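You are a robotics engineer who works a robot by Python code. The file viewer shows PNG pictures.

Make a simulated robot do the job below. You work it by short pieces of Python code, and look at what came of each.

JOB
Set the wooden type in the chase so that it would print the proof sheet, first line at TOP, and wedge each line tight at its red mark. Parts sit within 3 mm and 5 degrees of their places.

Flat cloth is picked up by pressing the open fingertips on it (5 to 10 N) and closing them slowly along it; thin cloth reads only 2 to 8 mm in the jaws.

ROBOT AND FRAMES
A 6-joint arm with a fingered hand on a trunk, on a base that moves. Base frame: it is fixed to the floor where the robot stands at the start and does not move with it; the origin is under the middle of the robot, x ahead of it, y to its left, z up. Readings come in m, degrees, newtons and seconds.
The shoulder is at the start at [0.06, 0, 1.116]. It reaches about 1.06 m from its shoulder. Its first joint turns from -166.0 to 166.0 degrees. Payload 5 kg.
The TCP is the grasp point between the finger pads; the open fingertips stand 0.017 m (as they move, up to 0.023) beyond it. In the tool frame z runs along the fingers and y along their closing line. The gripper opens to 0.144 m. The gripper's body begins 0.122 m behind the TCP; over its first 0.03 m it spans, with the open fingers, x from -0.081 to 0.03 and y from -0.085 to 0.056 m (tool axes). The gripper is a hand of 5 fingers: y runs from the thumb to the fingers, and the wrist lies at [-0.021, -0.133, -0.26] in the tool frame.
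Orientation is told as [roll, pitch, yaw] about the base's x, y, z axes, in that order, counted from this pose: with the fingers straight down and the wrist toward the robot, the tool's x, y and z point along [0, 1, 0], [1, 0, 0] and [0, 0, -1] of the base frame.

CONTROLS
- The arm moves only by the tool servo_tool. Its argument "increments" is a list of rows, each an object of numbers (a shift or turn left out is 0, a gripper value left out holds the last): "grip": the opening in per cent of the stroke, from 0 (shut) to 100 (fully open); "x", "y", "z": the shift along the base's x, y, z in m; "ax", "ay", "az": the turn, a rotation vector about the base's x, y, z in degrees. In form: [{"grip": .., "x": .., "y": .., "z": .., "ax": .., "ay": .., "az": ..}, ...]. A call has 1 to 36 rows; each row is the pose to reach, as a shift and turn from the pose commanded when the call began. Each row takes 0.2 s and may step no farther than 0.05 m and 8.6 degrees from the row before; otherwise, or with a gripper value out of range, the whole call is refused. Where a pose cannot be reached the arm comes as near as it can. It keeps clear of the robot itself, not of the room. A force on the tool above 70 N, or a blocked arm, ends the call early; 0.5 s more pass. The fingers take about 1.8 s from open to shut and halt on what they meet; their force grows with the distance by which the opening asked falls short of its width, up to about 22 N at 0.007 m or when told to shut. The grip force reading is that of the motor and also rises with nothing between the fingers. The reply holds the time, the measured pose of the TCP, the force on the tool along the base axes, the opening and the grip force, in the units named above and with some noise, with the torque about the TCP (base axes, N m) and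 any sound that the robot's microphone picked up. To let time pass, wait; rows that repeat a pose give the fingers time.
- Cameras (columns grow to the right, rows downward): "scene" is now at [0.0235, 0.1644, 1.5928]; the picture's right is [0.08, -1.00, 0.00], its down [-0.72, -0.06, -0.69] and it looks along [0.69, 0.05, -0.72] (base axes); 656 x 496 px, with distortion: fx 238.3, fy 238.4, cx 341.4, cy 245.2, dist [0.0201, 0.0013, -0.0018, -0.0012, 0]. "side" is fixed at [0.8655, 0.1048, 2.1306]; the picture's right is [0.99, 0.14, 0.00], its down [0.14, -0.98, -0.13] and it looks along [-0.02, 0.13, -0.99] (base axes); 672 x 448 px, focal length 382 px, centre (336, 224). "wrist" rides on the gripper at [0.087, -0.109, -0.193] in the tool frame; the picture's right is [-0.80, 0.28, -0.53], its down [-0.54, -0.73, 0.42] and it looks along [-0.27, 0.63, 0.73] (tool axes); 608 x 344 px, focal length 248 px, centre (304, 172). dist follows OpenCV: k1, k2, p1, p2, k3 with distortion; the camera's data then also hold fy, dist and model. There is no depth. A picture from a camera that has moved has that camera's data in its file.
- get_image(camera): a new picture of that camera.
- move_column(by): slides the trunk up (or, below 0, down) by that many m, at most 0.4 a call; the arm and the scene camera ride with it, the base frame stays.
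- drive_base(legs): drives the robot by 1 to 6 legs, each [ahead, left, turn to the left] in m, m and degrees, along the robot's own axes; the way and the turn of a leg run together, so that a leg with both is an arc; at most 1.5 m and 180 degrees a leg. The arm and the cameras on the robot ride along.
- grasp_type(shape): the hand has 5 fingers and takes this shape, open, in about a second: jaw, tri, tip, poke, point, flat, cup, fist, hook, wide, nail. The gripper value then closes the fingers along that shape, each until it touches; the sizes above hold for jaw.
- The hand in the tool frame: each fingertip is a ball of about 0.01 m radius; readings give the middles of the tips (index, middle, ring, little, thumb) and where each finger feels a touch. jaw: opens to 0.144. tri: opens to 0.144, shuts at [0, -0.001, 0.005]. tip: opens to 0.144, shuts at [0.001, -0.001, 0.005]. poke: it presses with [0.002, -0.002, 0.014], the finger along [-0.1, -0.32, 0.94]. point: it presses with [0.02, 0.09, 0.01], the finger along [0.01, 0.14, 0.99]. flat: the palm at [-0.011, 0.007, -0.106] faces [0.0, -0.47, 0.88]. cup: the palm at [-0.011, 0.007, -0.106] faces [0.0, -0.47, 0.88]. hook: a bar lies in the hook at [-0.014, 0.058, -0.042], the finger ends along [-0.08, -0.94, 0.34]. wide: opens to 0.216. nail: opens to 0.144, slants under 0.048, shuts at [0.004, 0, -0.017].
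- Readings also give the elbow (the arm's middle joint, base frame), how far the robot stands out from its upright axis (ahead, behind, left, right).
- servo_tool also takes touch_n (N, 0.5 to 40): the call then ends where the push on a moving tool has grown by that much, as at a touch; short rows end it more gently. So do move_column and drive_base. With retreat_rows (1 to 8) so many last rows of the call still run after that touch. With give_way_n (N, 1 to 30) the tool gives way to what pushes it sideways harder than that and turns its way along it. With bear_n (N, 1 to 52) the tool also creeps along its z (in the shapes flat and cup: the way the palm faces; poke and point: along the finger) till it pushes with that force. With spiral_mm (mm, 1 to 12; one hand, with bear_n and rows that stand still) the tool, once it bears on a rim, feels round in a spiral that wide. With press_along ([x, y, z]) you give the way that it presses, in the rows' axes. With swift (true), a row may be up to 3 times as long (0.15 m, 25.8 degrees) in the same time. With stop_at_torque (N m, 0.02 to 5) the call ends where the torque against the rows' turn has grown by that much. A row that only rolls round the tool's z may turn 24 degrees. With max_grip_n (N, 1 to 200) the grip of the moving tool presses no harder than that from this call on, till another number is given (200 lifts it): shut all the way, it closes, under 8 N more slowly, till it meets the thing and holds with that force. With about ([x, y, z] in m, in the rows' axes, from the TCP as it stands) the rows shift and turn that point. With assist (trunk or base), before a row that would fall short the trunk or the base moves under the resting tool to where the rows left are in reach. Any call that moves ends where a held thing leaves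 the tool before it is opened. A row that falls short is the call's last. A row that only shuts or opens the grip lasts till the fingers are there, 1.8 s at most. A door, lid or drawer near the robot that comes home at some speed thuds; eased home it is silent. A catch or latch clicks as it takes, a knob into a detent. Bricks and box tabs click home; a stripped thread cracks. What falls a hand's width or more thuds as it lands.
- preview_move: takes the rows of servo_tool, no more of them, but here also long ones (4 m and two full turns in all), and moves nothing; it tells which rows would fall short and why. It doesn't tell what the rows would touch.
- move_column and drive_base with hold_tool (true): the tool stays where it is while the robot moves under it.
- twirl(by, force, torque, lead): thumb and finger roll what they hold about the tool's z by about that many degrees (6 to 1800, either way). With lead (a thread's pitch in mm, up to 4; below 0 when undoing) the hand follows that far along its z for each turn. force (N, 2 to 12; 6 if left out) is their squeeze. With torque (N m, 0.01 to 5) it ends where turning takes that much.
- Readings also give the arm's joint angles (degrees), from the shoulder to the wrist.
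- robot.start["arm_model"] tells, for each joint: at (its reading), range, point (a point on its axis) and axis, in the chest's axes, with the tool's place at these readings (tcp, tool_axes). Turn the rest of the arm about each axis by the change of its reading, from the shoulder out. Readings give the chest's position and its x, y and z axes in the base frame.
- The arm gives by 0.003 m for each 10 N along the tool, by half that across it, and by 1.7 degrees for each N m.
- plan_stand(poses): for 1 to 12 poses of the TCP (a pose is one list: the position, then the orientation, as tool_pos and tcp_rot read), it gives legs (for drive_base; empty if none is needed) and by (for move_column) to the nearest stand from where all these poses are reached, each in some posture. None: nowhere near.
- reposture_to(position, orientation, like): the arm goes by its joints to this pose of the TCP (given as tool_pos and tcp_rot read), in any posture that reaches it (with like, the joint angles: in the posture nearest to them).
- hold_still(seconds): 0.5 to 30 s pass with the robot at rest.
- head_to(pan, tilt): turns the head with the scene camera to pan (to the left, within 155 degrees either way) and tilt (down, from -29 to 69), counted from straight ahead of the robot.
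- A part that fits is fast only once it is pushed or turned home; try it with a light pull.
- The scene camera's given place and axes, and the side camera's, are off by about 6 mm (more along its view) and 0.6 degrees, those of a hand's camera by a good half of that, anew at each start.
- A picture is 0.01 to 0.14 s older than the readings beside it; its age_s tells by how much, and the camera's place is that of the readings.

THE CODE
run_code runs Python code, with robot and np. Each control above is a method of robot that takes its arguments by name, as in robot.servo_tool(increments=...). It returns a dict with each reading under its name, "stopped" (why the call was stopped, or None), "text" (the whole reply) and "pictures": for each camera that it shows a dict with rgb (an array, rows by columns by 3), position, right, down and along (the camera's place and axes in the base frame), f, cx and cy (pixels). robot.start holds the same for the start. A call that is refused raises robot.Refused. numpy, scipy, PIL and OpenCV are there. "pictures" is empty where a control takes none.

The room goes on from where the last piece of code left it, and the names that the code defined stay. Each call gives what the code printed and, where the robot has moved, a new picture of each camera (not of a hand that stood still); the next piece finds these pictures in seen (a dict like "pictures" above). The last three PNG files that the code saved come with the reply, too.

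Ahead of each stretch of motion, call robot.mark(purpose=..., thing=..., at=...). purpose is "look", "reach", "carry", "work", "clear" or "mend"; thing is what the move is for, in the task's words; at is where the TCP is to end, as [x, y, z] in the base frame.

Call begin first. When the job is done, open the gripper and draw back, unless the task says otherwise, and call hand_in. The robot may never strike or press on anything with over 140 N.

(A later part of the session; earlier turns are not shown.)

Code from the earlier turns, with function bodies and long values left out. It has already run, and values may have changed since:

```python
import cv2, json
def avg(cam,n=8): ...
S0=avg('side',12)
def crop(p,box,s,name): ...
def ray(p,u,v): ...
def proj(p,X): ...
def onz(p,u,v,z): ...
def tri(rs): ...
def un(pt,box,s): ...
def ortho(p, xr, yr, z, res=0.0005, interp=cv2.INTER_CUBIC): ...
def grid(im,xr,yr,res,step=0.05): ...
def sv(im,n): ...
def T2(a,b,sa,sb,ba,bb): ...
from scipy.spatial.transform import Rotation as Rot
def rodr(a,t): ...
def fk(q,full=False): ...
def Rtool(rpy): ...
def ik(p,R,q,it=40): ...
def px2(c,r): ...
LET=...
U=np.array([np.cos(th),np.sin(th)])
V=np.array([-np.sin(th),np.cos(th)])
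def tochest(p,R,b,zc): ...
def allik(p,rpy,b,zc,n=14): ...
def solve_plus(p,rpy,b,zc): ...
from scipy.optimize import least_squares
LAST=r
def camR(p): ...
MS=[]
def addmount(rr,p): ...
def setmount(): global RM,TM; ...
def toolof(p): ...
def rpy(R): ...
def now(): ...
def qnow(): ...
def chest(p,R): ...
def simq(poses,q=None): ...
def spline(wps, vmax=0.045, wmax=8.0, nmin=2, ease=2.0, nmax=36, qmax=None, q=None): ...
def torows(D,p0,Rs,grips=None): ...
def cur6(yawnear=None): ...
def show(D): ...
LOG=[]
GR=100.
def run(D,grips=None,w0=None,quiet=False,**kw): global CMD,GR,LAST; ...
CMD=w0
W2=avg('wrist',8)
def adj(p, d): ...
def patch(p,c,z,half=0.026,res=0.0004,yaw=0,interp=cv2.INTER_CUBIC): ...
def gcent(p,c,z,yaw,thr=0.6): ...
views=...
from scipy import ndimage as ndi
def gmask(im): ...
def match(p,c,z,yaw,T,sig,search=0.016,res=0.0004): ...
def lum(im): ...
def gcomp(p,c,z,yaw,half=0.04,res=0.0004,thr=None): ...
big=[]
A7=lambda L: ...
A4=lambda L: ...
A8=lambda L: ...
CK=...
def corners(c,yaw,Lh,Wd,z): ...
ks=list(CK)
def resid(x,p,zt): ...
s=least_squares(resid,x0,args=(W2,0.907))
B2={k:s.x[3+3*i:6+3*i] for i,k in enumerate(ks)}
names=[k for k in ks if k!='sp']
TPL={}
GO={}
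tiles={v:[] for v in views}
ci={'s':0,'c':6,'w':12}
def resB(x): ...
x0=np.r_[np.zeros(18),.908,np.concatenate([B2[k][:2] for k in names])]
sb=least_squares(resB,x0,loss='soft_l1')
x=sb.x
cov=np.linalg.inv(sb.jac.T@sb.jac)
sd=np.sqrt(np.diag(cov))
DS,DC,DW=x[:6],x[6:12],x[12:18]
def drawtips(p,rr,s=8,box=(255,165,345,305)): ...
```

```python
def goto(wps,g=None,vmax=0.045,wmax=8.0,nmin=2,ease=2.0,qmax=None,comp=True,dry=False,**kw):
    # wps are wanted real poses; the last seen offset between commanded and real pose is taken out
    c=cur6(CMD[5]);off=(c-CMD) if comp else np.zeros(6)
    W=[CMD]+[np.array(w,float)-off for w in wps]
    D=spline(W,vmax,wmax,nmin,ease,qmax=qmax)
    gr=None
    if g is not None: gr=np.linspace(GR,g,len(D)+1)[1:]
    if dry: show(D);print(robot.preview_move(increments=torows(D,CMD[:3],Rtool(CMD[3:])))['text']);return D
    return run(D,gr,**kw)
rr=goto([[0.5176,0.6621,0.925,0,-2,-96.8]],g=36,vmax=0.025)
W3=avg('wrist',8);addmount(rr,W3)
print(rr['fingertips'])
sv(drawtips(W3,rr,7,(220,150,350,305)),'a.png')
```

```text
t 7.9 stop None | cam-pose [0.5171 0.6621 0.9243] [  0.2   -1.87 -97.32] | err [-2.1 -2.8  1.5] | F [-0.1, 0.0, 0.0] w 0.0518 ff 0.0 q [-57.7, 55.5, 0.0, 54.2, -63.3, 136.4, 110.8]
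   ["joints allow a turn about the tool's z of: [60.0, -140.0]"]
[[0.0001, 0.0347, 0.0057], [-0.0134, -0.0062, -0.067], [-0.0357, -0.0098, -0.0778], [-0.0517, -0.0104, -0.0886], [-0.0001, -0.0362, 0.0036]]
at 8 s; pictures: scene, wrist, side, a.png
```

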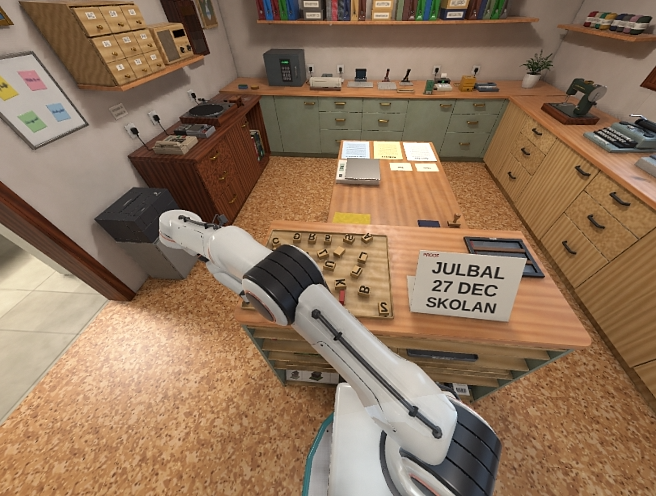

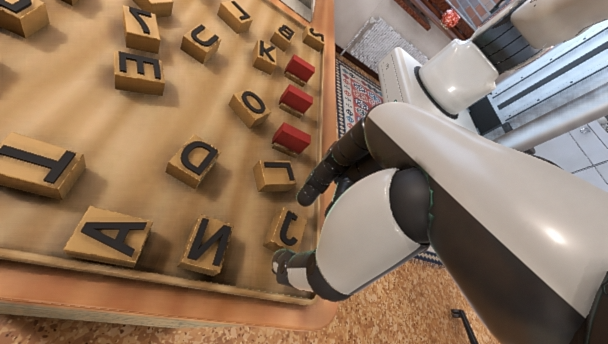

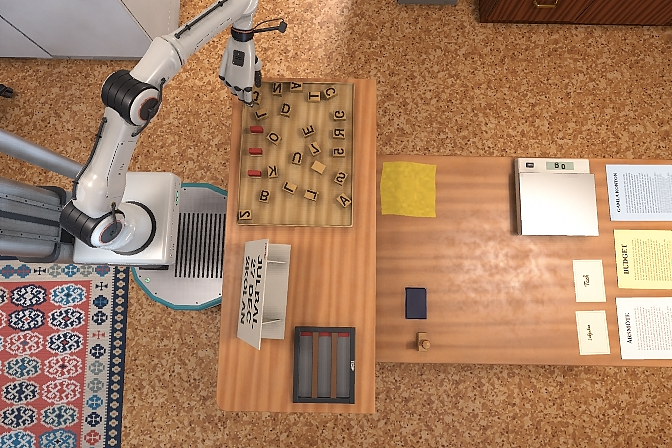

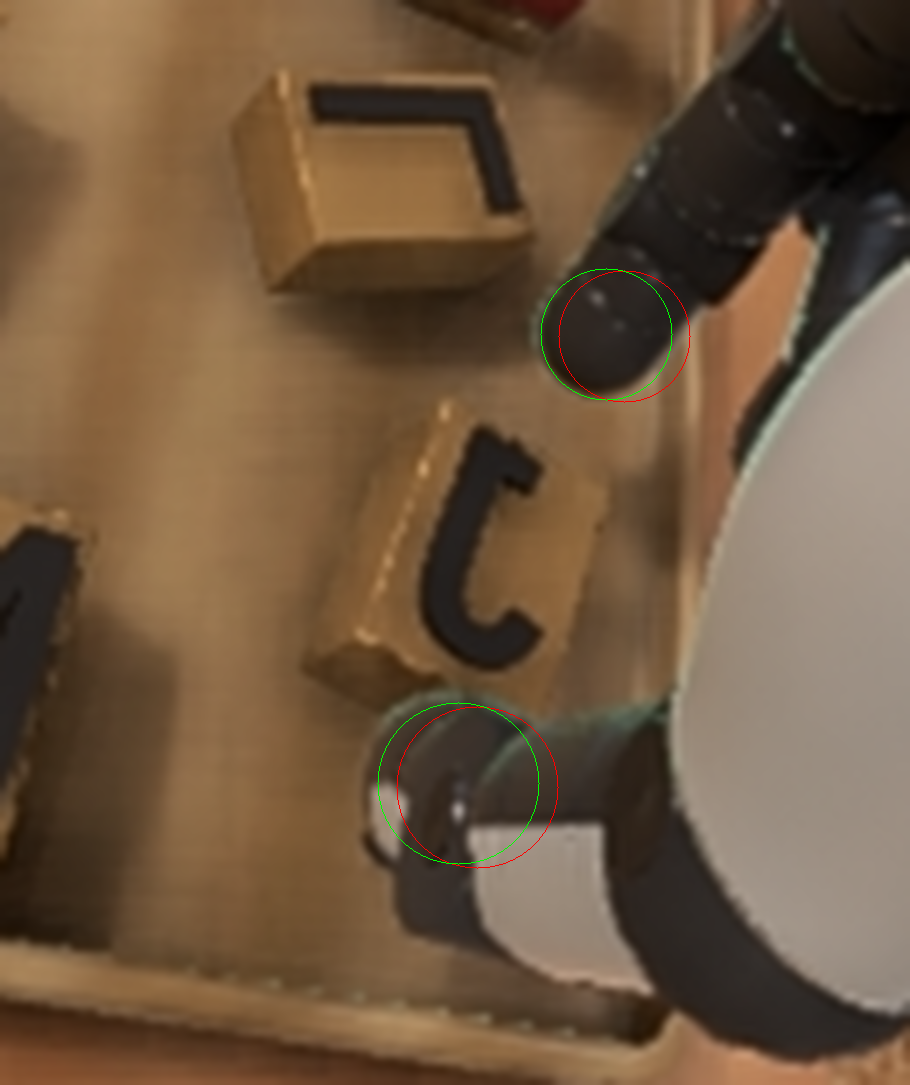

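```python
def samp(g,uv,order=1): return ndi.map_coordinates(g,[uv[:,1],uv[:,0]],order=order,mode='nearest')
TG=np.arange(65,-66,-1)*0.0004;TA,TB=np.meshgrid(TG,TG,indexing='ij')
def gfit(p,k,c,yaw,z,hand=None,fityaw=True):
    g=lum(p['rgb']);px=np.linalg.norm(np.r_[c[:2],z]-p['position'])/p['f']
    T=ndi.gaussian_filter(TPL[k],max(0.35*px/0.0004,0.7))
    m=(np.abs(TA)<0.0185)&(np.abs(TB)<0.0137);m[1::2]=False;m[:,1::2]=False
    a,b,t=TA[m],TB[m],T[m]
    def uvof(x):
        cs,sn=np.cos(np.radians(x[2])),np.sin(np.radians(x[2]))
        return proj(p,np.c_[x[0]/1e3+a*cs-b*sn,x[1]/1e3+a*sn+b*cs,np.full(len(a),z)])
    x0=np.r_[c[0]*1e3,c[1]*1e3,yaw];uv=uvof(x0)
    ok=(uv[:,0]>1)&(uv[:,1]>1)&(uv[:,0]<g.shape[1]-2)&(uv[:,1]<g.shape[0]-2)
    if hand is not None: ok&=samp(hand.astype(float),uv)<0.1
    if ok.mean()<0.5: return None
    M=np.c_[t,np.ones(len(t)),(1-t)*a*50,(1-t)*b*50][ok];Pm=np.linalg.pinv(M)
    def f(x):
        v=samp(g,uvof(x if fityaw else np.r_[x[:2],yaw]))[ok];co=Pm@v;return (v-M@co)/abs(co[0])
    s=least_squares(f,x0,diff_step=None,x_scale=[1,1,3],jac='3-point',loss='soft_l1',f_scale=.2)
    return np.r_[s.x[:2]/1e3,s.x[2]],np.std(s.fun)
views['W3']=(W3,'w',0.9045)
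POS={k:x[19+2*i:21+2*i].copy() for i,k in enumerate(names)};ZG=x[18]
YAW={k:B2[k][2] for k in names}
def measure(vn,ks=None):
    p,cam,_=views[vn];pa=adj(p,{'s':DS,'c':DC,'w':DW}[cam])
    for k in (ks or names):
        if vn=='W1' and k in 'KB': continue
        o=gfit(pa,k,POS[k],YAW[k],ZG,fityaw=vn not in('S0','C0','C1','W0','W1'))
        if o is not None and o[1]<0.3: GO[vn,k]=proj(pa,np.r_[o[0][:2],ZG])[0]
        else: GO.pop((vn,k),None)
        if vn>='W2' and o: print(vn,k,o[0],round(o[1],2),np.round((o[0][:2]-POS[k])*1e3,1))
for vn in views: measure(vn)
def bundle():
    global DS,DC,DW,ZG,sb
    x0=np.r_[DS,DC,DW,ZG,np.concatenate([POS[k] for k in names])]
    sb=least_squares(resB,x0,loss='soft_l1');x=sb.x;sd=np.sqrt(np.diag(np.linalg.inv(sb.jac.T@sb.jac)))
    DS,DC,DW,ZG=x[:6],x[6:12],x[12:18],x[18]
    for i,k in enumerate(names): POS[k]=x[19+2*i:21+2*i].copy()
    print('rms',np.std(sb.fun),'DW',DW,sd[12:18],'z',ZG,sd[18])
bundle();print(POS)
```

```text
W2 N [  0.5868   0.7005 -86.1492] 0.11 [0.1 0.1]
W2 D [  0.6276   0.6317 -97.6408] 0.1 [ 0.1 -0.1]
W2 L1 [ 0.5467  0.6037 29.858 ] 0.06 [-0.1 -0.5]
W2 J [  0.5177   0.6621 -96.9397] 0.08 [ 0.1 -0. ]
W2 E [ 0.711   0.5676 30.9869] 0.11 [0.  0.1]
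W2 7 [  0.7411   0.5092 -55.9179] 0.07 [ 0. -0.]
W2 A1 [0.6493 0.7176 6.1381] 0.07 [0.2 0.2]
W2 O [  0.6024   0.528  -29.1836] 0.11 [ 0.1 -0.1]
W2 K [  0.6159   0.4138 106.773 ] 0.07 [ 0.3 -0.4]
W2 B [  0.6045   0.329  -93.4233] 0.11 [ 0.2 -0.2]
W3 N [  0.5849   0.6991 -86.2867] 0.14 [-1.8 -1.3]
W3 D [  0.6259   0.6299 -97.3818] 0.15 [-1.7 -1.8]
W3 L1 [ 0.5445  0.602  28.7856] 0.11 [-2.2 -2.2]
W3 J [  0.5154   0.6608 -97.3889] 0.14 [-2.2 -1.3]
W3 E [ 0.7089  0.5661 30.5945] 0.14 [-2.  -1.5]
W3 7 [  0.7392   0.5074 -55.8049] 0.09 [-1.9 -1.8]
W3 A1 [0.6479 0.7161 6.0579] 0.09 [-1.3 -1.3]
W3 O [  0.6005   0.5258 -30.2658] 0.14 [-1.8 -2.4]
W3 K [  0.6137   0.4113 106.46  ] 0.11 [-1.9 -2.8]
W3 B [  0.6025   0.3265 -93.3455] 0.15 [-1.8 -2.6]
rms 1.3885897184802412 DW [ 0.0018 -0.0004 -0.0054  0.006   0.0092  0.001 ] [0.0019 0.0014 0.0022 0.0017 0.0022 0.0014] z 0.9112075123476245 0.002820542016704101
{'N': array([0.5866, 0.7008]), 'D': array([0.6275, 0.6325]), 'L1': array([0.5467, 0.6045]), 'J': array([0.5178, 0.6627]), 'E': array([0.7104, 0.5688]), '7': array([0.7407, 0.5105]), 'A1': array([0.6491, 0.718 ]), 'O': array([0.6024, 0.529 ]), 'K': array([0.616 , 0.4153]), 'B': array([0.6048, 0.3305])}
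at 8 s; pictures: none, as the robot has not moved
```

```python
for a,b_ in MS: print(Rot.from_matrix(a@RM.T).as_rotvec(degrees=True),(b_-TM)*1e3)
print(LOG[-1][2]['position'],W3['position'],LOG[-1][2]['age_s'],W3['age_s'],seen['wrist']['position'],seen['wrist']['along'],W3['along'])
wv=[v for v in views if v[0]=='W']
def bundle(sp=0.0007,sr=0.002):
    global DS,DC,DW,ZG,sb,DV
    wv=[v for v in views if v[0]=='W'];n0=19+2*len(names)
    def res(x):
        out=[];ps={}
        for vn,(p,c,z) in views.items():
            q=adj(p,x[ci[c]:ci[c]+6])
            if c=='w': j=n0+6*wv.index(vn);q=adj(q,x[j:j+6])
            ps[vn]=q
        for (vn,k),uv in GO.items():
            i=names.index(k);sg={'s':.15,'c':.2,'w':.3}[views[vn][1]]
            out+=list((proj(ps[vn],np.r_[x[19+2*i:21+2*i],x[18]])[0]-uv)/sg)
        pri=np.r_[[.004,.004,.007],[.007]*3,[.004,.004,.007],[.007]*3,[.002,.002,.004],[.004]*3]
        return np.r_[out,x[:18]/pri,x[n0:]/np.tile([sp]*3+[sr]*3,len(wv))]
    x0=np.r_[DS,DC,DW,ZG,np.concatenate([POS[k] for k in names]),np.zeros(6*len(wv))]
    sb=least_squares(res,x0,loss='soft_l1',x_scale=1e-3);x=sb.x;sd=np.sqrt(np.diag(np.linalg.inv(sb.jac.T@sb.jac)))
    DS,DC,DW,ZG=x[:6],x[6:12],x[12:18],x[18];DV={v:x[n0+6*i:n0+6*i+6] for i,v in enumerate(wv)}
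    for i,k in enumerate(names): POS[k]=x[19+2*i:21+2*i].copy()
    print('rms',np.std(sb.fun),'DW',DW,sd[12:18],'z',ZG,sd[18]);print(DV)
bundle();print(POS)
```

```text
[0.0621 0.0598 0.0839] [-0.2147  0.5042 -0.5084]
[-0.0621 -0.0598 -0.0839] [ 0.2147 -0.5042  0.5084]
[-0.2276  0.0737 -0.0754] [ 0.1089 -2.1763  1.1814]
[-0.0739  0.0032  0.023 ] [-2.4507  1.7344 -1.144 ]
[0.6187 0.7657 1.1142] [0.6187 0.7657 1.1142] 0.017 0.017 [0.6187 0.7657 1.1142] [-0.3467 -0.609  -0.7133] [-0.3467 -0.609  -0.7133]
rms 0.31620583594767715 DW [ 0.0014  0.001  -0.0011  0.0022  0.0042  0.004 ] [0.0018 0.0015 0.0022 0.002  0.0022 0.0022] z 0.9055744817373763 0.0029362836606341126
{'W0': array([-0.    ,  0.    , -0.    ,  0.0005, -0.0002,  0.0001]), 'W1': array([ 0.0002, -0.0001, -0.    ,  0.0007,  0.0011,  0.0005]), 'W2': array([ 0.0005, -0.0001,  0.0004, -0.0007,  0.0017,  0.    ]), 'W3': array([-0.0005,  0.0003, -0.0004, -0.    , -0.0017,  0.0001])}
{'N': array([0.5864, 0.7005]), 'D': array([0.627 , 0.6317]), 'L1': array([0.5462, 0.6042]), 'J': array([0.5174, 0.6626]), 'E': array([0.7099, 0.5677]), '7': array([0.7399, 0.5093]), 'A1': array([0.649 , 0.7174]), 'O': array([0.6016, 0.5285]), 'K': array([0.6147, 0.4147]), 'B': array([0.6032, 0.3299])}
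at 8 s; pictures: none, as the robot has not moved
```

```python
setmount()
c=cur6(CMD[5]);print(c,CMD)
o=gfit(adj(W3,DW),'J',POS['J'],YAW['J'],ZG)[0];print(o)
def rel(steps,g=None,**kw):
    # steps: list of 6-vectors, offsets from the commanded pose
    D=np.array([CMD+np.array(s,float) for s in steps])
    return run(D,g,**kw)
d=np.r_[o[:2]-c[:2],0,0,0,o[2]-c[5]];print(d)
C_before=CMD.copy()
rr=rel([d*min(1,(i+1)/2)+np.r_[0,0,-z,0,0,0] for i,z in enumerate([.005,.010,.014,.017,.019,.021,.023,.025,.027,.029])],touch_n=2.0)
print(rr['text'])
W4=avg('wrist',8);addmount(rr,W4)
sv(drawtips(W4,rr,7,(220,150,350,305)),'a.png')
```

```text
[  0.5176   0.6622   0.9242   0.1851  -1.7984 -97.3361] [  0.5192   0.6649   0.9229   0.0264  -1.7725 -97.0756]
[  0.5163   0.6617 -97.5447]
[-0.0013 -0.0005  0.      0.      0.     -0.2086]
t 9.9 stop stopped in row 8: the force on the tool changed by as much as was asked; the commanded pose now lies on the row's line, as far along as the tool got | cam-pose [0.5152 0.6618 0.903 ] [  0.21  -1.7  -97.27] | err [-2.6 -2.5  9.1] | F [-0.5, 0.2, 0.0] w 0.0535 ff 0.1 q [-57.9, 56.5, 0.0, 55.5, -60.3, 132.3, 114.2]
   ['touch: [-, -, -, -, [0.0047, -0.0422, 0.0165]]', "joints allow a turn about the tool's z of: [60.0, -140.0]", "stopped in row 8: the force on the tool changed by as much as was asked; the commanded pose now lies on the row's line, as far along as the tool got"]
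time: 9.9
tool_pos: [0.5165, 0.6619, 0.9045]
tcp_rot: [0.2, -1.7, -97.3]
contact_force: [-0.5, 0.2, 0.0]
wrist_torque: [0.03, -0.03, 0.03]
grip_width: 0.0535
finger_force: 0.1
shape: tip
fingertips: [[-0.0008, 0.0364, 0.0046], [-0.0127, -0.005, -0.0669], [-0.0352, -0.0099, -0.079], [-0.0517, -0.0104, -0.0886], [0.0, -0.0368, 0.0047]]
touch: [-, -, -, -, [0.0047, -0.0422, 0.0165]]
joint angles: [-57.9, 56.5, 0.0, 55.5, -60.3, 132.3, 114.2]
elbow: [0.3402, 0.4459, 1.278]
joints allow a turn about the tool's z of: [60.0, -140.0]
trunk travel left (down, up): [-0.525, 0.065]
robot x, y, heading: [0.1453, 0.1517, 7.1]
stands out: [0.562, 0.319, 0.661, 0.319]
chest position: [0.1473, 0.1553, 1.1166]
chest axes: [[0.9932, 0.1165, -0.0007], [-0.1165, 0.9932, -0.0022], [0.0005, 0.0022, 1.0]]
head pan, tilt: [4.5, 46.4]
stopped in row 8: the force on the tool changed by as much as was asked; the commanded pose now lies on the row's line, as far along as the tool got
at 10 s; pictures: scene, wrist, side, a.png
```

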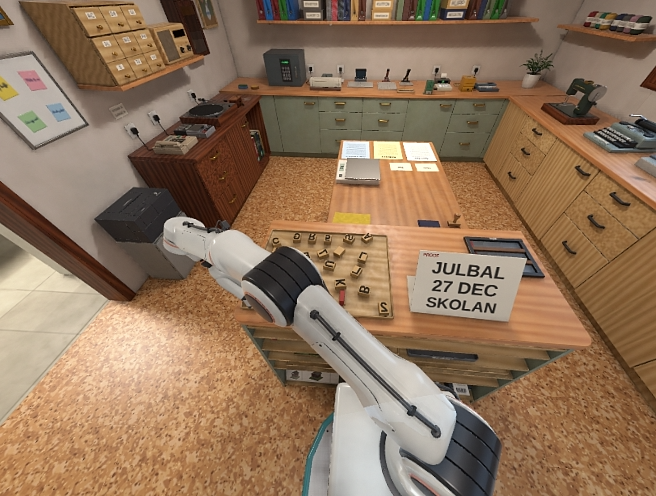

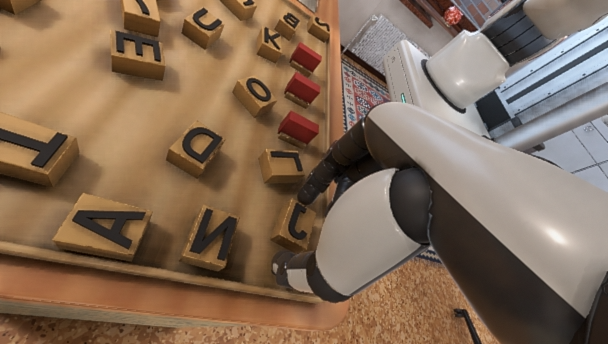

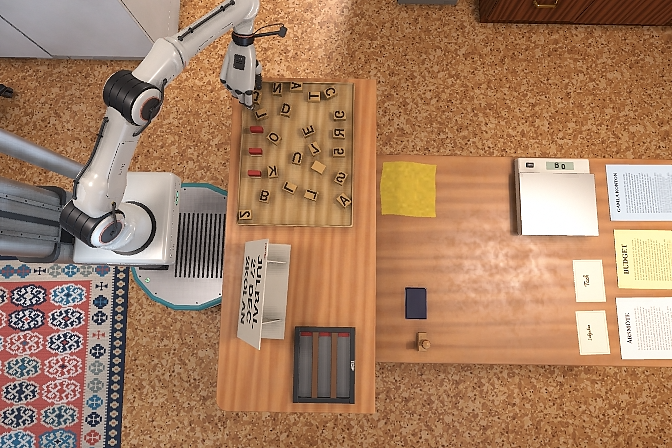

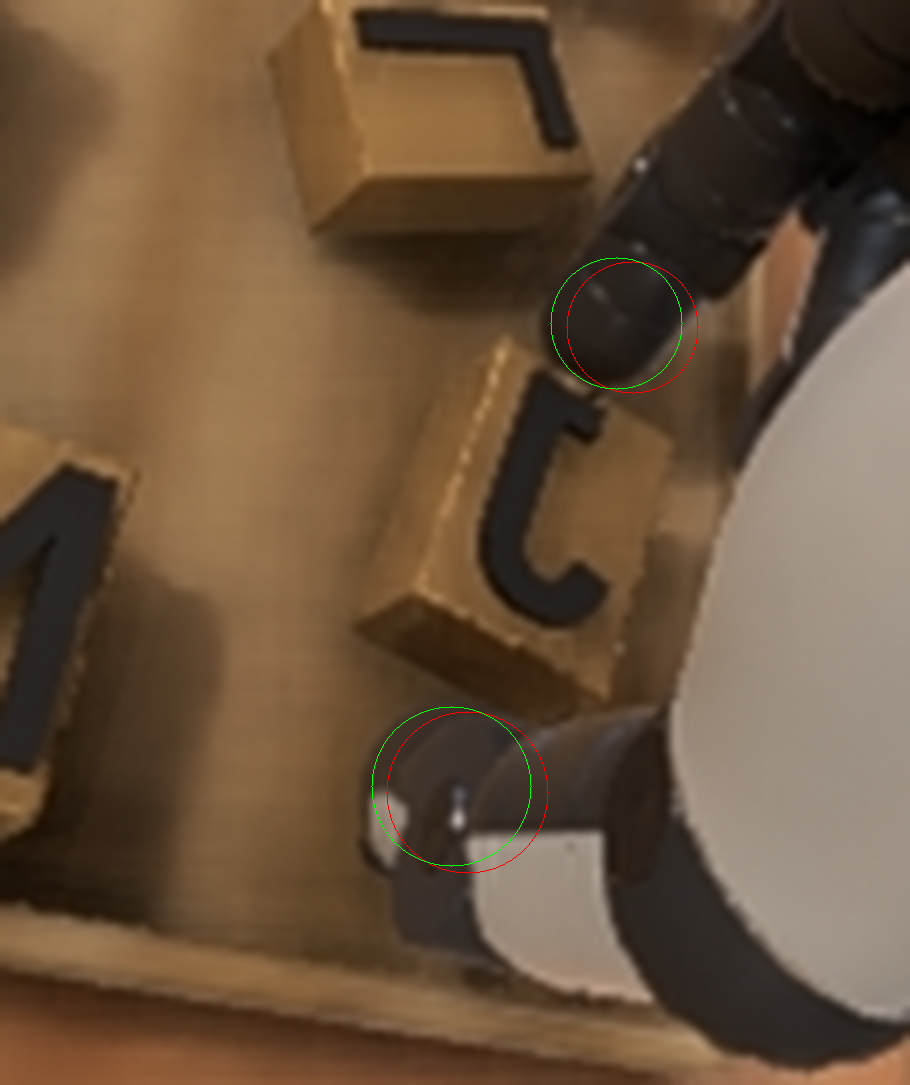

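```python
setmount()
def intool(p,c,z):
    t,R=toolof(p);return R.T@(np.r_[c[:2],z]-t)
pa=adj(W4,DW)
o=gfit(pa,'J',POS['J'],YAW['J'],0.9045)[0];c=cur6(CMD[5]);print(o,c,intool(W4,o,0.9045))
CMD=c.copy()
d=np.r_[o[:2]-c[:2],0.0025,0,0,o[2]-c[5]];print(d)
rr=rel([d,d],g=[34,0],max_grip_n=8)
print(rr['text'])
W5=avg('wrist',8);addmount(rr,W5)
sv(drawtips(W5,rr,9,(250,170,350,290)),'a.png')
```

```text
[  0.516    0.6614 -96.9185] [  0.5155   0.6618   0.9033   0.2065  -1.7026 -97.2798] [ 0.0006  0.0004 -0.0012]
[ 0.0005 -0.0005  0.0025  0.      0.      0.3613]
t 11.9 stop None | cam-pose [0.5171 0.6622 0.9068] [  0.19  -1.75 -97.14] | err [1.1 0.8 1. ] | F [0.7, -0.3, 0.2] w 0.0398 ff 8.0 q [-57.8, 56.3, 0.0, 55.5, -60.6, 132.6, 113.8]
   ['touch: [[-0.0002, 0.0206, 0.0046], -, -, -, [-0.0002, -0.019, 0.0043]]', "joints allow a turn about the tool's z of: [60.0, -140.0]"]
time: 11.9
tool_pos: [0.5165, 0.6626, 0.9051]
tcp_rot: [0.2, -1.8, -97.2]
contact_force: [0.7, -0.3, 0.2]
wrist_torque: [0.01, 0.03, 0.0]
grip_width: 0.0398
finger_force: 8.0
shape: tip
fingertips: [[0.0002, 0.0292, 0.0056], [-0.012, -0.0049, -0.0782], [-0.0344, -0.0094, -0.0887], [-0.0518, -0.0088, -0.0962], [0.0001, -0.0281, 0.0038]]
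touch: [[-0.0002, 0.0206, 0.0046], -, -, -, [-0.0002, -0.019, 0.0043]]
joint angles: [-57.8, 56.3, 0.0, 55.5, -60.6, 132.6, 113.8]
elbow: [0.3425, 0.4449, 1.2797]
joints allow a turn about the tool's z of: [60.0, -140.0]
trunk travel left (down, up): [-0.525, 0.065]
robot x, y, heading: [0.1453, 0.1517, 7.1]
stands out: [0.563, 0.319, 0.661, 0.319]
chest position: [0.1473, 0.1553, 1.1167]
chest axes: [[0.9932, 0.1165, -0.0008], [-0.1165, 0.9932, -0.0022], [0.0005, 0.0023, 1.0]]
head pan, tilt: [4.5, 46.4]
at 12 s; pictures: scene, wrist, side, a.png
```

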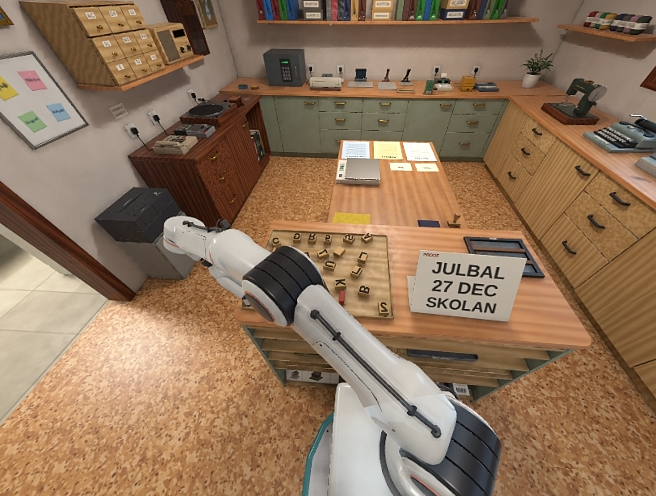

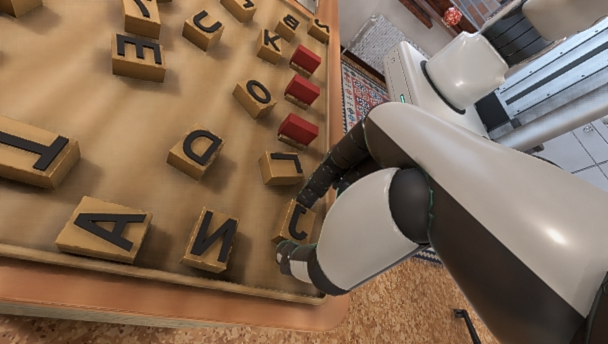

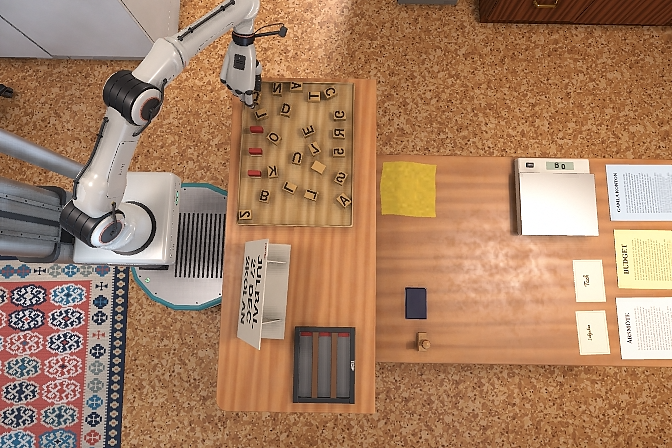

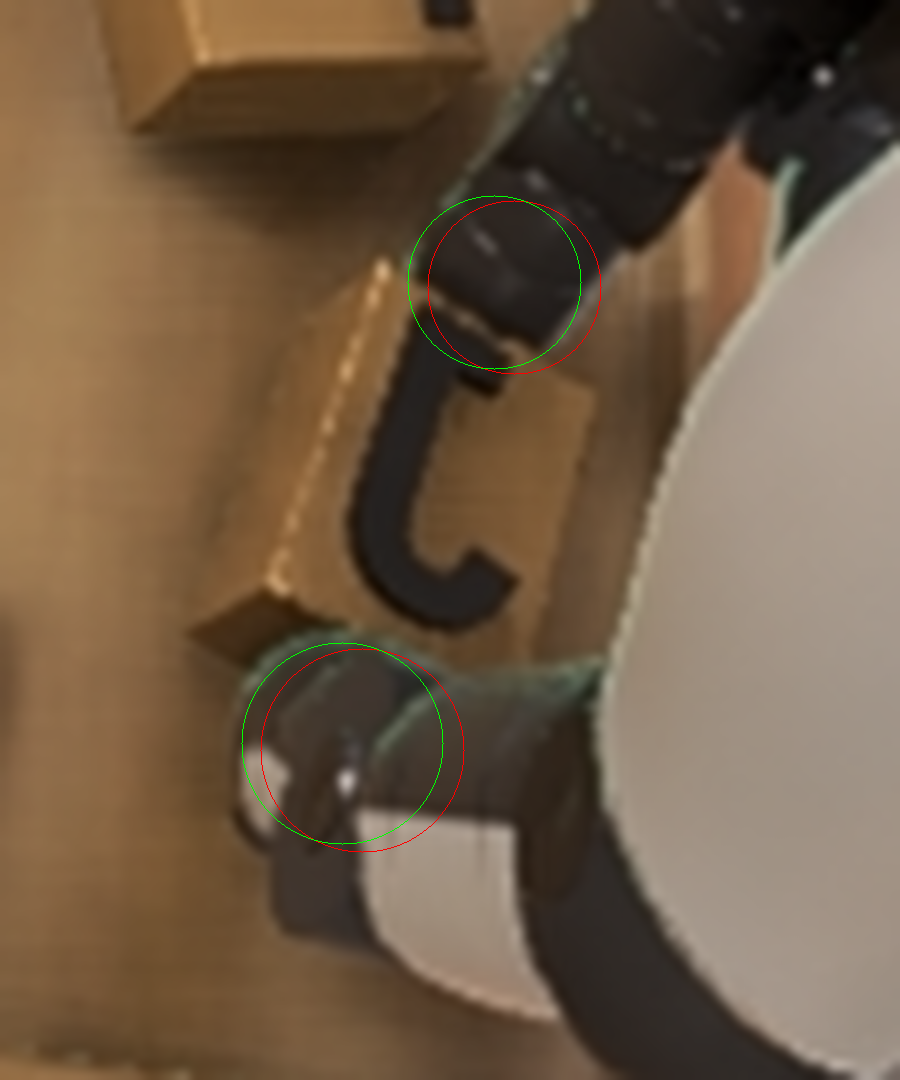

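```python
def uvp(u,v,z,roll=0,pitch=-2,yaw=7): return np.r_[u*U+v*V,z,roll,pitch,yaw]
# proof stand as sample points
sc_=np.array([[0.665,0.1817,1.070],[0.6906,-0.1153,1.070],[0.5837,-0.1219,0.886],[0.558,0.172,0.886]])+[0.003,0,0]
gA,gB=np.meshgrid(np.linspace(0,1,31),np.linspace(0,1,21));gA=gA.ravel()[:,None];gB=gB.ravel()[:,None]
STAND=(sc_[0]*(1-gA)+sc_[1]*gA)*(1-gB)+(sc_[3]*(1-gA)+sc_[2]*gA)*gB
def body(w,q):
    R=Rtool(w[3:]);T=lambda a:w[:3]+R@np.array(a)
    sp=[(T([0.087,-0.109,-0.193]),0.025,'cam'),(T([0.03,-0.12,-0.23]),0.02,'stalk'),(T([0.06,-0.115,-0.21]),0.015,'stalk')]
    for t in np.linspace(0,1,7): sp.append((T(np.array([-0.021,-0.133,-0.26])*t+(1-t)*np.array([-0.025,-0.015,-0.125])),0.05-0.005*t,'hand'))
    for t in np.linspace(0,1,5): sp.append((T(np.array([0,-0.045,-0.02])*t+(1-t)*np.array([0,-0.055,-0.12])),0.028,'thumb'))
    sp.append((T([-0.05,0.01,-0.09]),0.035,'fing'))
    _,_,pts,_=fk(q,True);A=np.array(LAST['chest axes']).T;pts=pts@A.T+np.array(LAST['chest position'])
    for a,b_ in((1,2),(2,3),(3,4),(4,5)):
        for t in np.linspace(0,1,8): sp.append((pts[a]*(1-t)+pts[b_]*t,0.055,'arm%d'%a))
    return sp
def clear(w,q):
    return min((np.linalg.norm(STAND-c,axis=1).min()-r_,n) for c,r_,n in body(w,q))
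def show(D):
    Q,E=simq([(w[:3],Rtool(w[3:])) for w in D])
    for w,q,e in zip(D,Q,E): c=clear(w,q);print(np.round(w[:3],3),np.round(w[3:],1),np.round(q).astype(int),'%.4f'%e,'%.3f %s'%c)
CMD=(cur6(CMD[5])+CMD+np.r_[LAST['tool_pos'],LAST['tcp_rot']])/3
wps=[CMD+[0,0,0.035,0,0,0],uvp(0.72,0.47,0.985,yaw=-60),uvp(0.86,0.15,0.985,yaw=-15),uvp(0.90,-0.15,0.97,yaw=5),uvp(0.905,-0.335,0.935)]
D=goto(wps,qmax=14,comp=False,dry=True)
```

```text
[0.517 0.662 0.917] [  0.2  -1.7 -97.1] [-58  56  55 -62 135 112] 0.0000 0.363 arm1
[0.52  0.66  0.949] [  0.2  -1.8 -96.2] [-58  54  54 -66 140 107] 0.0000 0.364 arm1
[0.55  0.64  0.966] [  0.1  -1.8 -88.3] [-56  50  59 -68 134 102] 0.0000 0.365 arm1
[0.579 0.619 0.974] [  0.1  -1.9 -80.5] [-54  46  65 -68 126  99] 0.0000 0.366 arm1
[0.609 0.597 0.98 ] [  0.   -1.9 -72.6] [-52  42  71 -67 117  97] 0.0000 0.367 arm1
[0.639 0.572 0.984] [  0.   -2.  -64.7] [-50  37  77 -67 108  95] 0.0000 0.334 fing
[0.669 0.541 0.985] [  0.  -2. -57.] [-46  33  84 -66  97  93] 0.0000 0.294 fing
[0.697 0.507 0.985] [  0.   -2.  -49.9] [-42  29  90 -66  87  90] 0.0000 0.253 fing
[0.723 0.471 0.985] [  0.   -2.  -43.4] [-38  25  96 -66  77  88] 0.0000 0.214 fing
[0.747 0.434 0.985] [  0.   -2.  -37.4] [-33  22 101 -65  67  85] 0.0000 0.180 fing
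[0.769 0.395 0.985] [  0.   -2.  -31.8] [-27  20 104 -64  58  81] 0.0000 0.151 fing
[0.79  0.356 0.985] [  0.   -2.  -26.5] [-22  18 107 -63  49  76] 0.0000 0.130 fing
[0.809 0.317 0.985] [  0.   -2.  -21.7] [-15  17 108 -60  41  70] 0.0000 0.119 hand
[0.827 0.276 0.985] [  0.   -2.  -17.2] [ -9  17 109 -54  33  61] 0.0001 0.104 hand
[0.842 0.235 0.985] [  0.   -2.  -13.2] [ -3  17 108 -46  27  48] 0.0000 0.093 arm4
[0.853 0.202 0.984] [  0.   -2.  -10.2] [  2  18 107 -35  23  35] 0.0000 0.089 arm4
[0.861 0.176 0.984] [ 0.  -2.  -7.9] [  5  19 106 -25  21  21] 0.0000 0.091 arm4
[0.868 0.153 0.983] [ 0.  -2.  -5.9] [  8  20 105 -14  20   7] 0.0001 0.094 arm4
[0.874 0.13  0.982] [ 0.  -2.  -4.1] [ 11  21 103  -4  20  -7] 0.0000 0.096 arm4
[0.88  0.105 0.98 ] [ 0.  -2.  -2.2] [ 14  22 101   6  21 -21] 0.0000 0.098 arm4
[0.888 0.075 0.979] [ 0.  -2.  -0.1] [ 18  24  98  15  23 -34] 0.0000 0.100 arm4
[0.896 0.036 0.976] [ 0.  -2.   2.3] [ 22  28  94  22  27 -48] 0.0000 0.103 arm4
[ 0.905 -0.007  0.973] [ 0.  -2.   4.2] [ 26  31  89  25  32 -58] 0.0001 0.105 arm4
[ 0.914 -0.051  0.969] [ 0.  -2.   5.2] [ 30  35  83  26  37 -64] 0.0000 0.106 arm4
[ 0.921 -0.094  0.963] [ 0.  -2.   5.9] [ 34  40  76  26  41 -68] 0.0000 0.107 arm4
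[ 0.928 -0.137  0.955] [ 0.  -2.   6.5] [ 37  45  68  24  46 -71] 0.0000 0.111 cam
[ 0.934 -0.18   0.946] [ 0.  -2.   6.9] [ 39  51  59  22  51 -74] 0.0001 0.108 cam
[ 0.938 -0.212  0.938] [ 0. -2.  7.] [ 41  57  51  20  55 -75] 0.0001 0.109 cam
[ 0.939 -0.222  0.935] [ 0. -2.  7.] [ 42  59  47  20  57 -75] 0.0000 0.111 cam
every row is in reach
fingertips at the last pose, as now bent (base frame): [[0.969, -0.219, 0.93], [0.934, -0.235, 1.012], [0.932, -0.259, 1.022], [0.934, -0.276, 1.03], [0.912, -0.226, 0.929]]
at 12 s; pictures: scene, wrist, side
```

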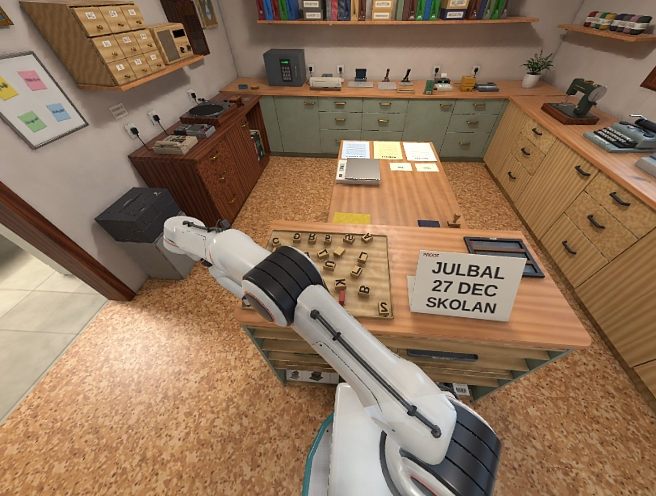

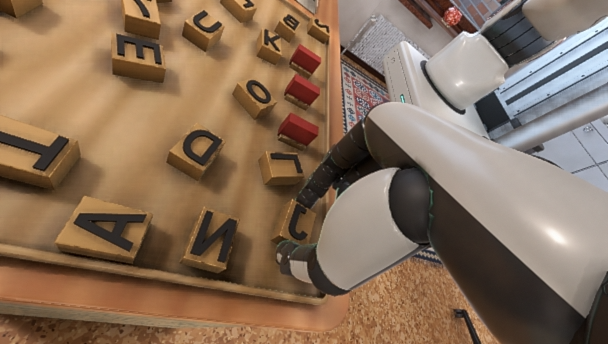

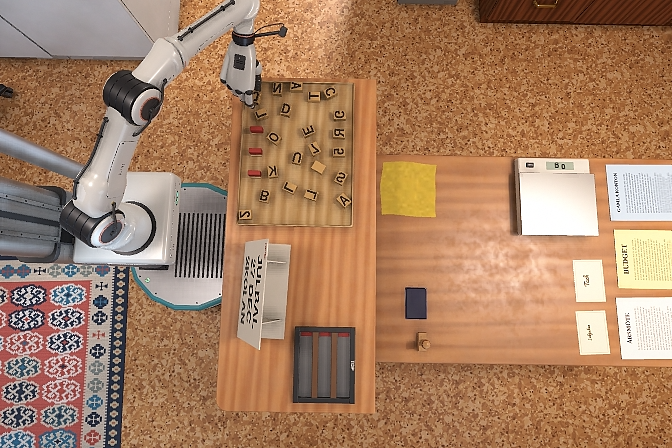

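```python
def orthoUV(p,ur,vr,z,res=0.0003,th=7.0,org=(0,0)):
    t=np.radians(th);Uu=np.array([np.cos(t),np.sin(t)]);Vv=np.array([-np.sin(t),np.cos(t)])
    us=np.arange(ur[1],ur[0],-res);vs=np.arange(vr[1],vr[0],-res);A,B=np.meshgrid(us,vs,indexing='ij')
    XY=A.ravel()[:,None]*Uu+B.ravel()[:,None]*Vv+np.array(org)
    uv=proj(p,np.c_[XY,np.full(len(XY),z)]).astype(np.float32)
    return cv2.remap(p['rgb'],uv[:,0].reshape(A.shape),uv[:,1].reshape(A.shape),cv2.INTER_CUBIC),us,vs
ur,vr=(0.72,0.96),(-0.41,-0.13)
im,us,vs=orthoUV(adj(S0,DS),ur,vr,0.896)
sv(grid(im,ur,vr,0.0003,0.02),'a.png')
import matplotlib;matplotlib.use('Agg');import matplotlib.pyplot as plt
fig,ax=plt.subplots(2,1,figsize=(14,9))
for v0 in(-0.21,-0.33):
    m=np.abs(vs-v0)<0.015;ax[0].plot(us,im[:,m,0].mean(1))
for u0 in(0.79,0.85,0.905):
    m=np.abs(us-u0)<0.012;ax[1].plot(vs,im[m,:,0].mean(0))
for a in ax: a.minorticks_on();a.grid(which='both')
plt.tight_layout();plt.savefig('b.png',dpi=90)
```

```text
Traceback (most recent call last):
  File "code27", line 11, in <module>
    import matplotlib;matplotlib.use('Agg');import matplotlib.pyplot as plt
    ^^^^^^^^^^^^^^^^^
ModuleNotFoundError: No module named 'matplotlib'
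at 12 s; pictures: a.png
```

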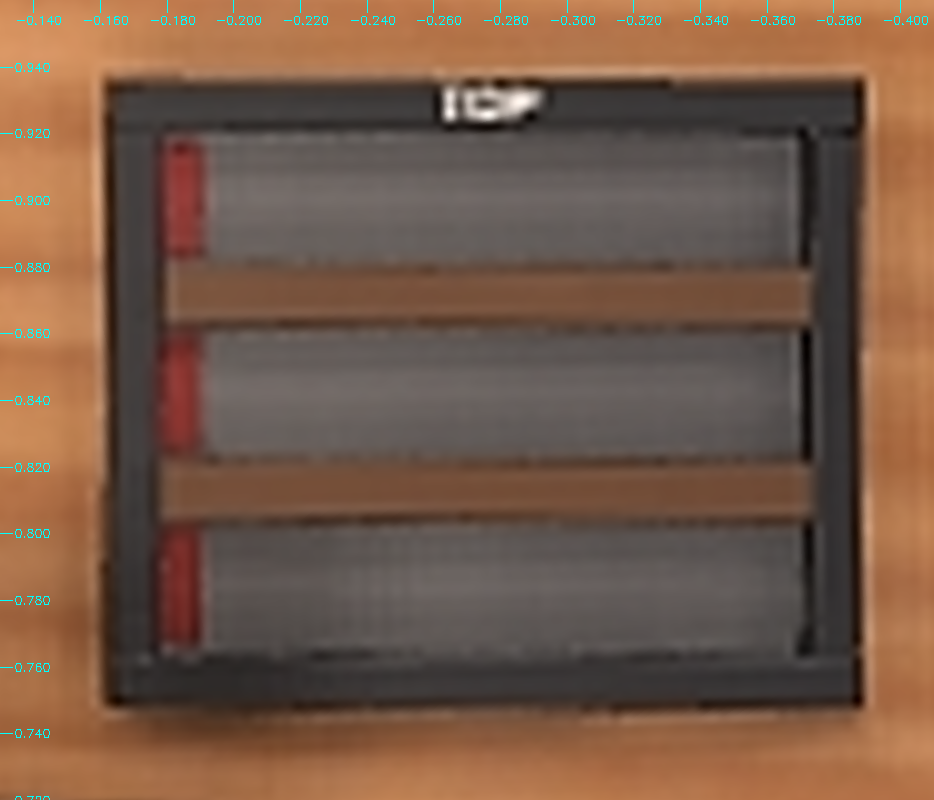

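```python
tgt=uvp(0.900,-0.353,0.937)
robot.mark(purpose='carry',thing='type J',at=[float(a) for a in uvp(0.900,-0.358,0.91)[:3]])
wps=[CMD+[0,0,0.035,0,0,0],uvp(0.72,0.47,0.985,yaw=-60),uvp(0.86,0.15,0.985,yaw=-15),uvp(0.895,-0.15,0.97,yaw=5),tgt]
rr=goto(wps,qmax=14,comp=False)
W6=avg('wrist',8);addmount(rr,W6);S6=avg('side',4);C6=avg('scene',4)
print(rr['text'])
crop(W6,(60,100,360,344),4,'a.png')
```

```text
t 18.8 stop None | cam-pose [ 0.9396 -0.2418  0.9359] [-0.06 -2.03  6.97] | err [ 3.3 -1.1 -1.1] | F [-1.1, -0.7, -0.2] w 0.0398 ff 7.8 q [43.2, 61.6, 0.0, 42.0, 17.8, 59.7, -75.3]
   ['touch: [[0.0004, 0.0216, 0.0051], -, -, -, [-0.0007, -0.0183, 0.0041]]', "joints allow a turn about the tool's z of: [100.0, -10.0]"]
time: 18.8
tool_pos: [0.9403, -0.2425, 0.9359]
tcp_rot: [-0.1, -2.0, 7.0]
contact_force: [-1.1, -0.7, -0.2]
wrist_torque: [0.03, 0.03, -0.02]
grip_width: 0.0398
finger_force: 7.8
shape: tip
fingertips: [[0.0002, 0.0292, 0.0056], [-0.0123, -0.0036, -0.0829], [-0.0349, -0.0076, -0.0927], [-0.0536, -0.0065, -0.1004], [0.0001, -0.0281, 0.0038]]
touch: [[0.0004, 0.0216, 0.0051], -, -, -, [-0.0007, -0.0183, 0.0041]]
joint angles: [43.2, 61.6, 0.0, 42.0, 17.8, 59.7, -75.3]
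elbow: [0.4702, -0.035, 1.2511]
joints allow a turn about the tool's z of: [100.0, -10.0]
trunk travel left (down, up): [-0.525, 0.065]
robot x, y, heading: [0.1453, 0.1517, 7.1]
stands out: [0.807, 0.319, 0.319, 0.573]
chest position: [0.1495, 0.152, 1.1158]
chest axes: [[0.9932, 0.1165, -0.0014], [-0.1165, 0.9932, 0.0011], [0.0015, -0.0009, 1.0]]
head pan, tilt: [4.5, 46.4]
at 19 s; pictures: scene, wrist, side, a.png
```

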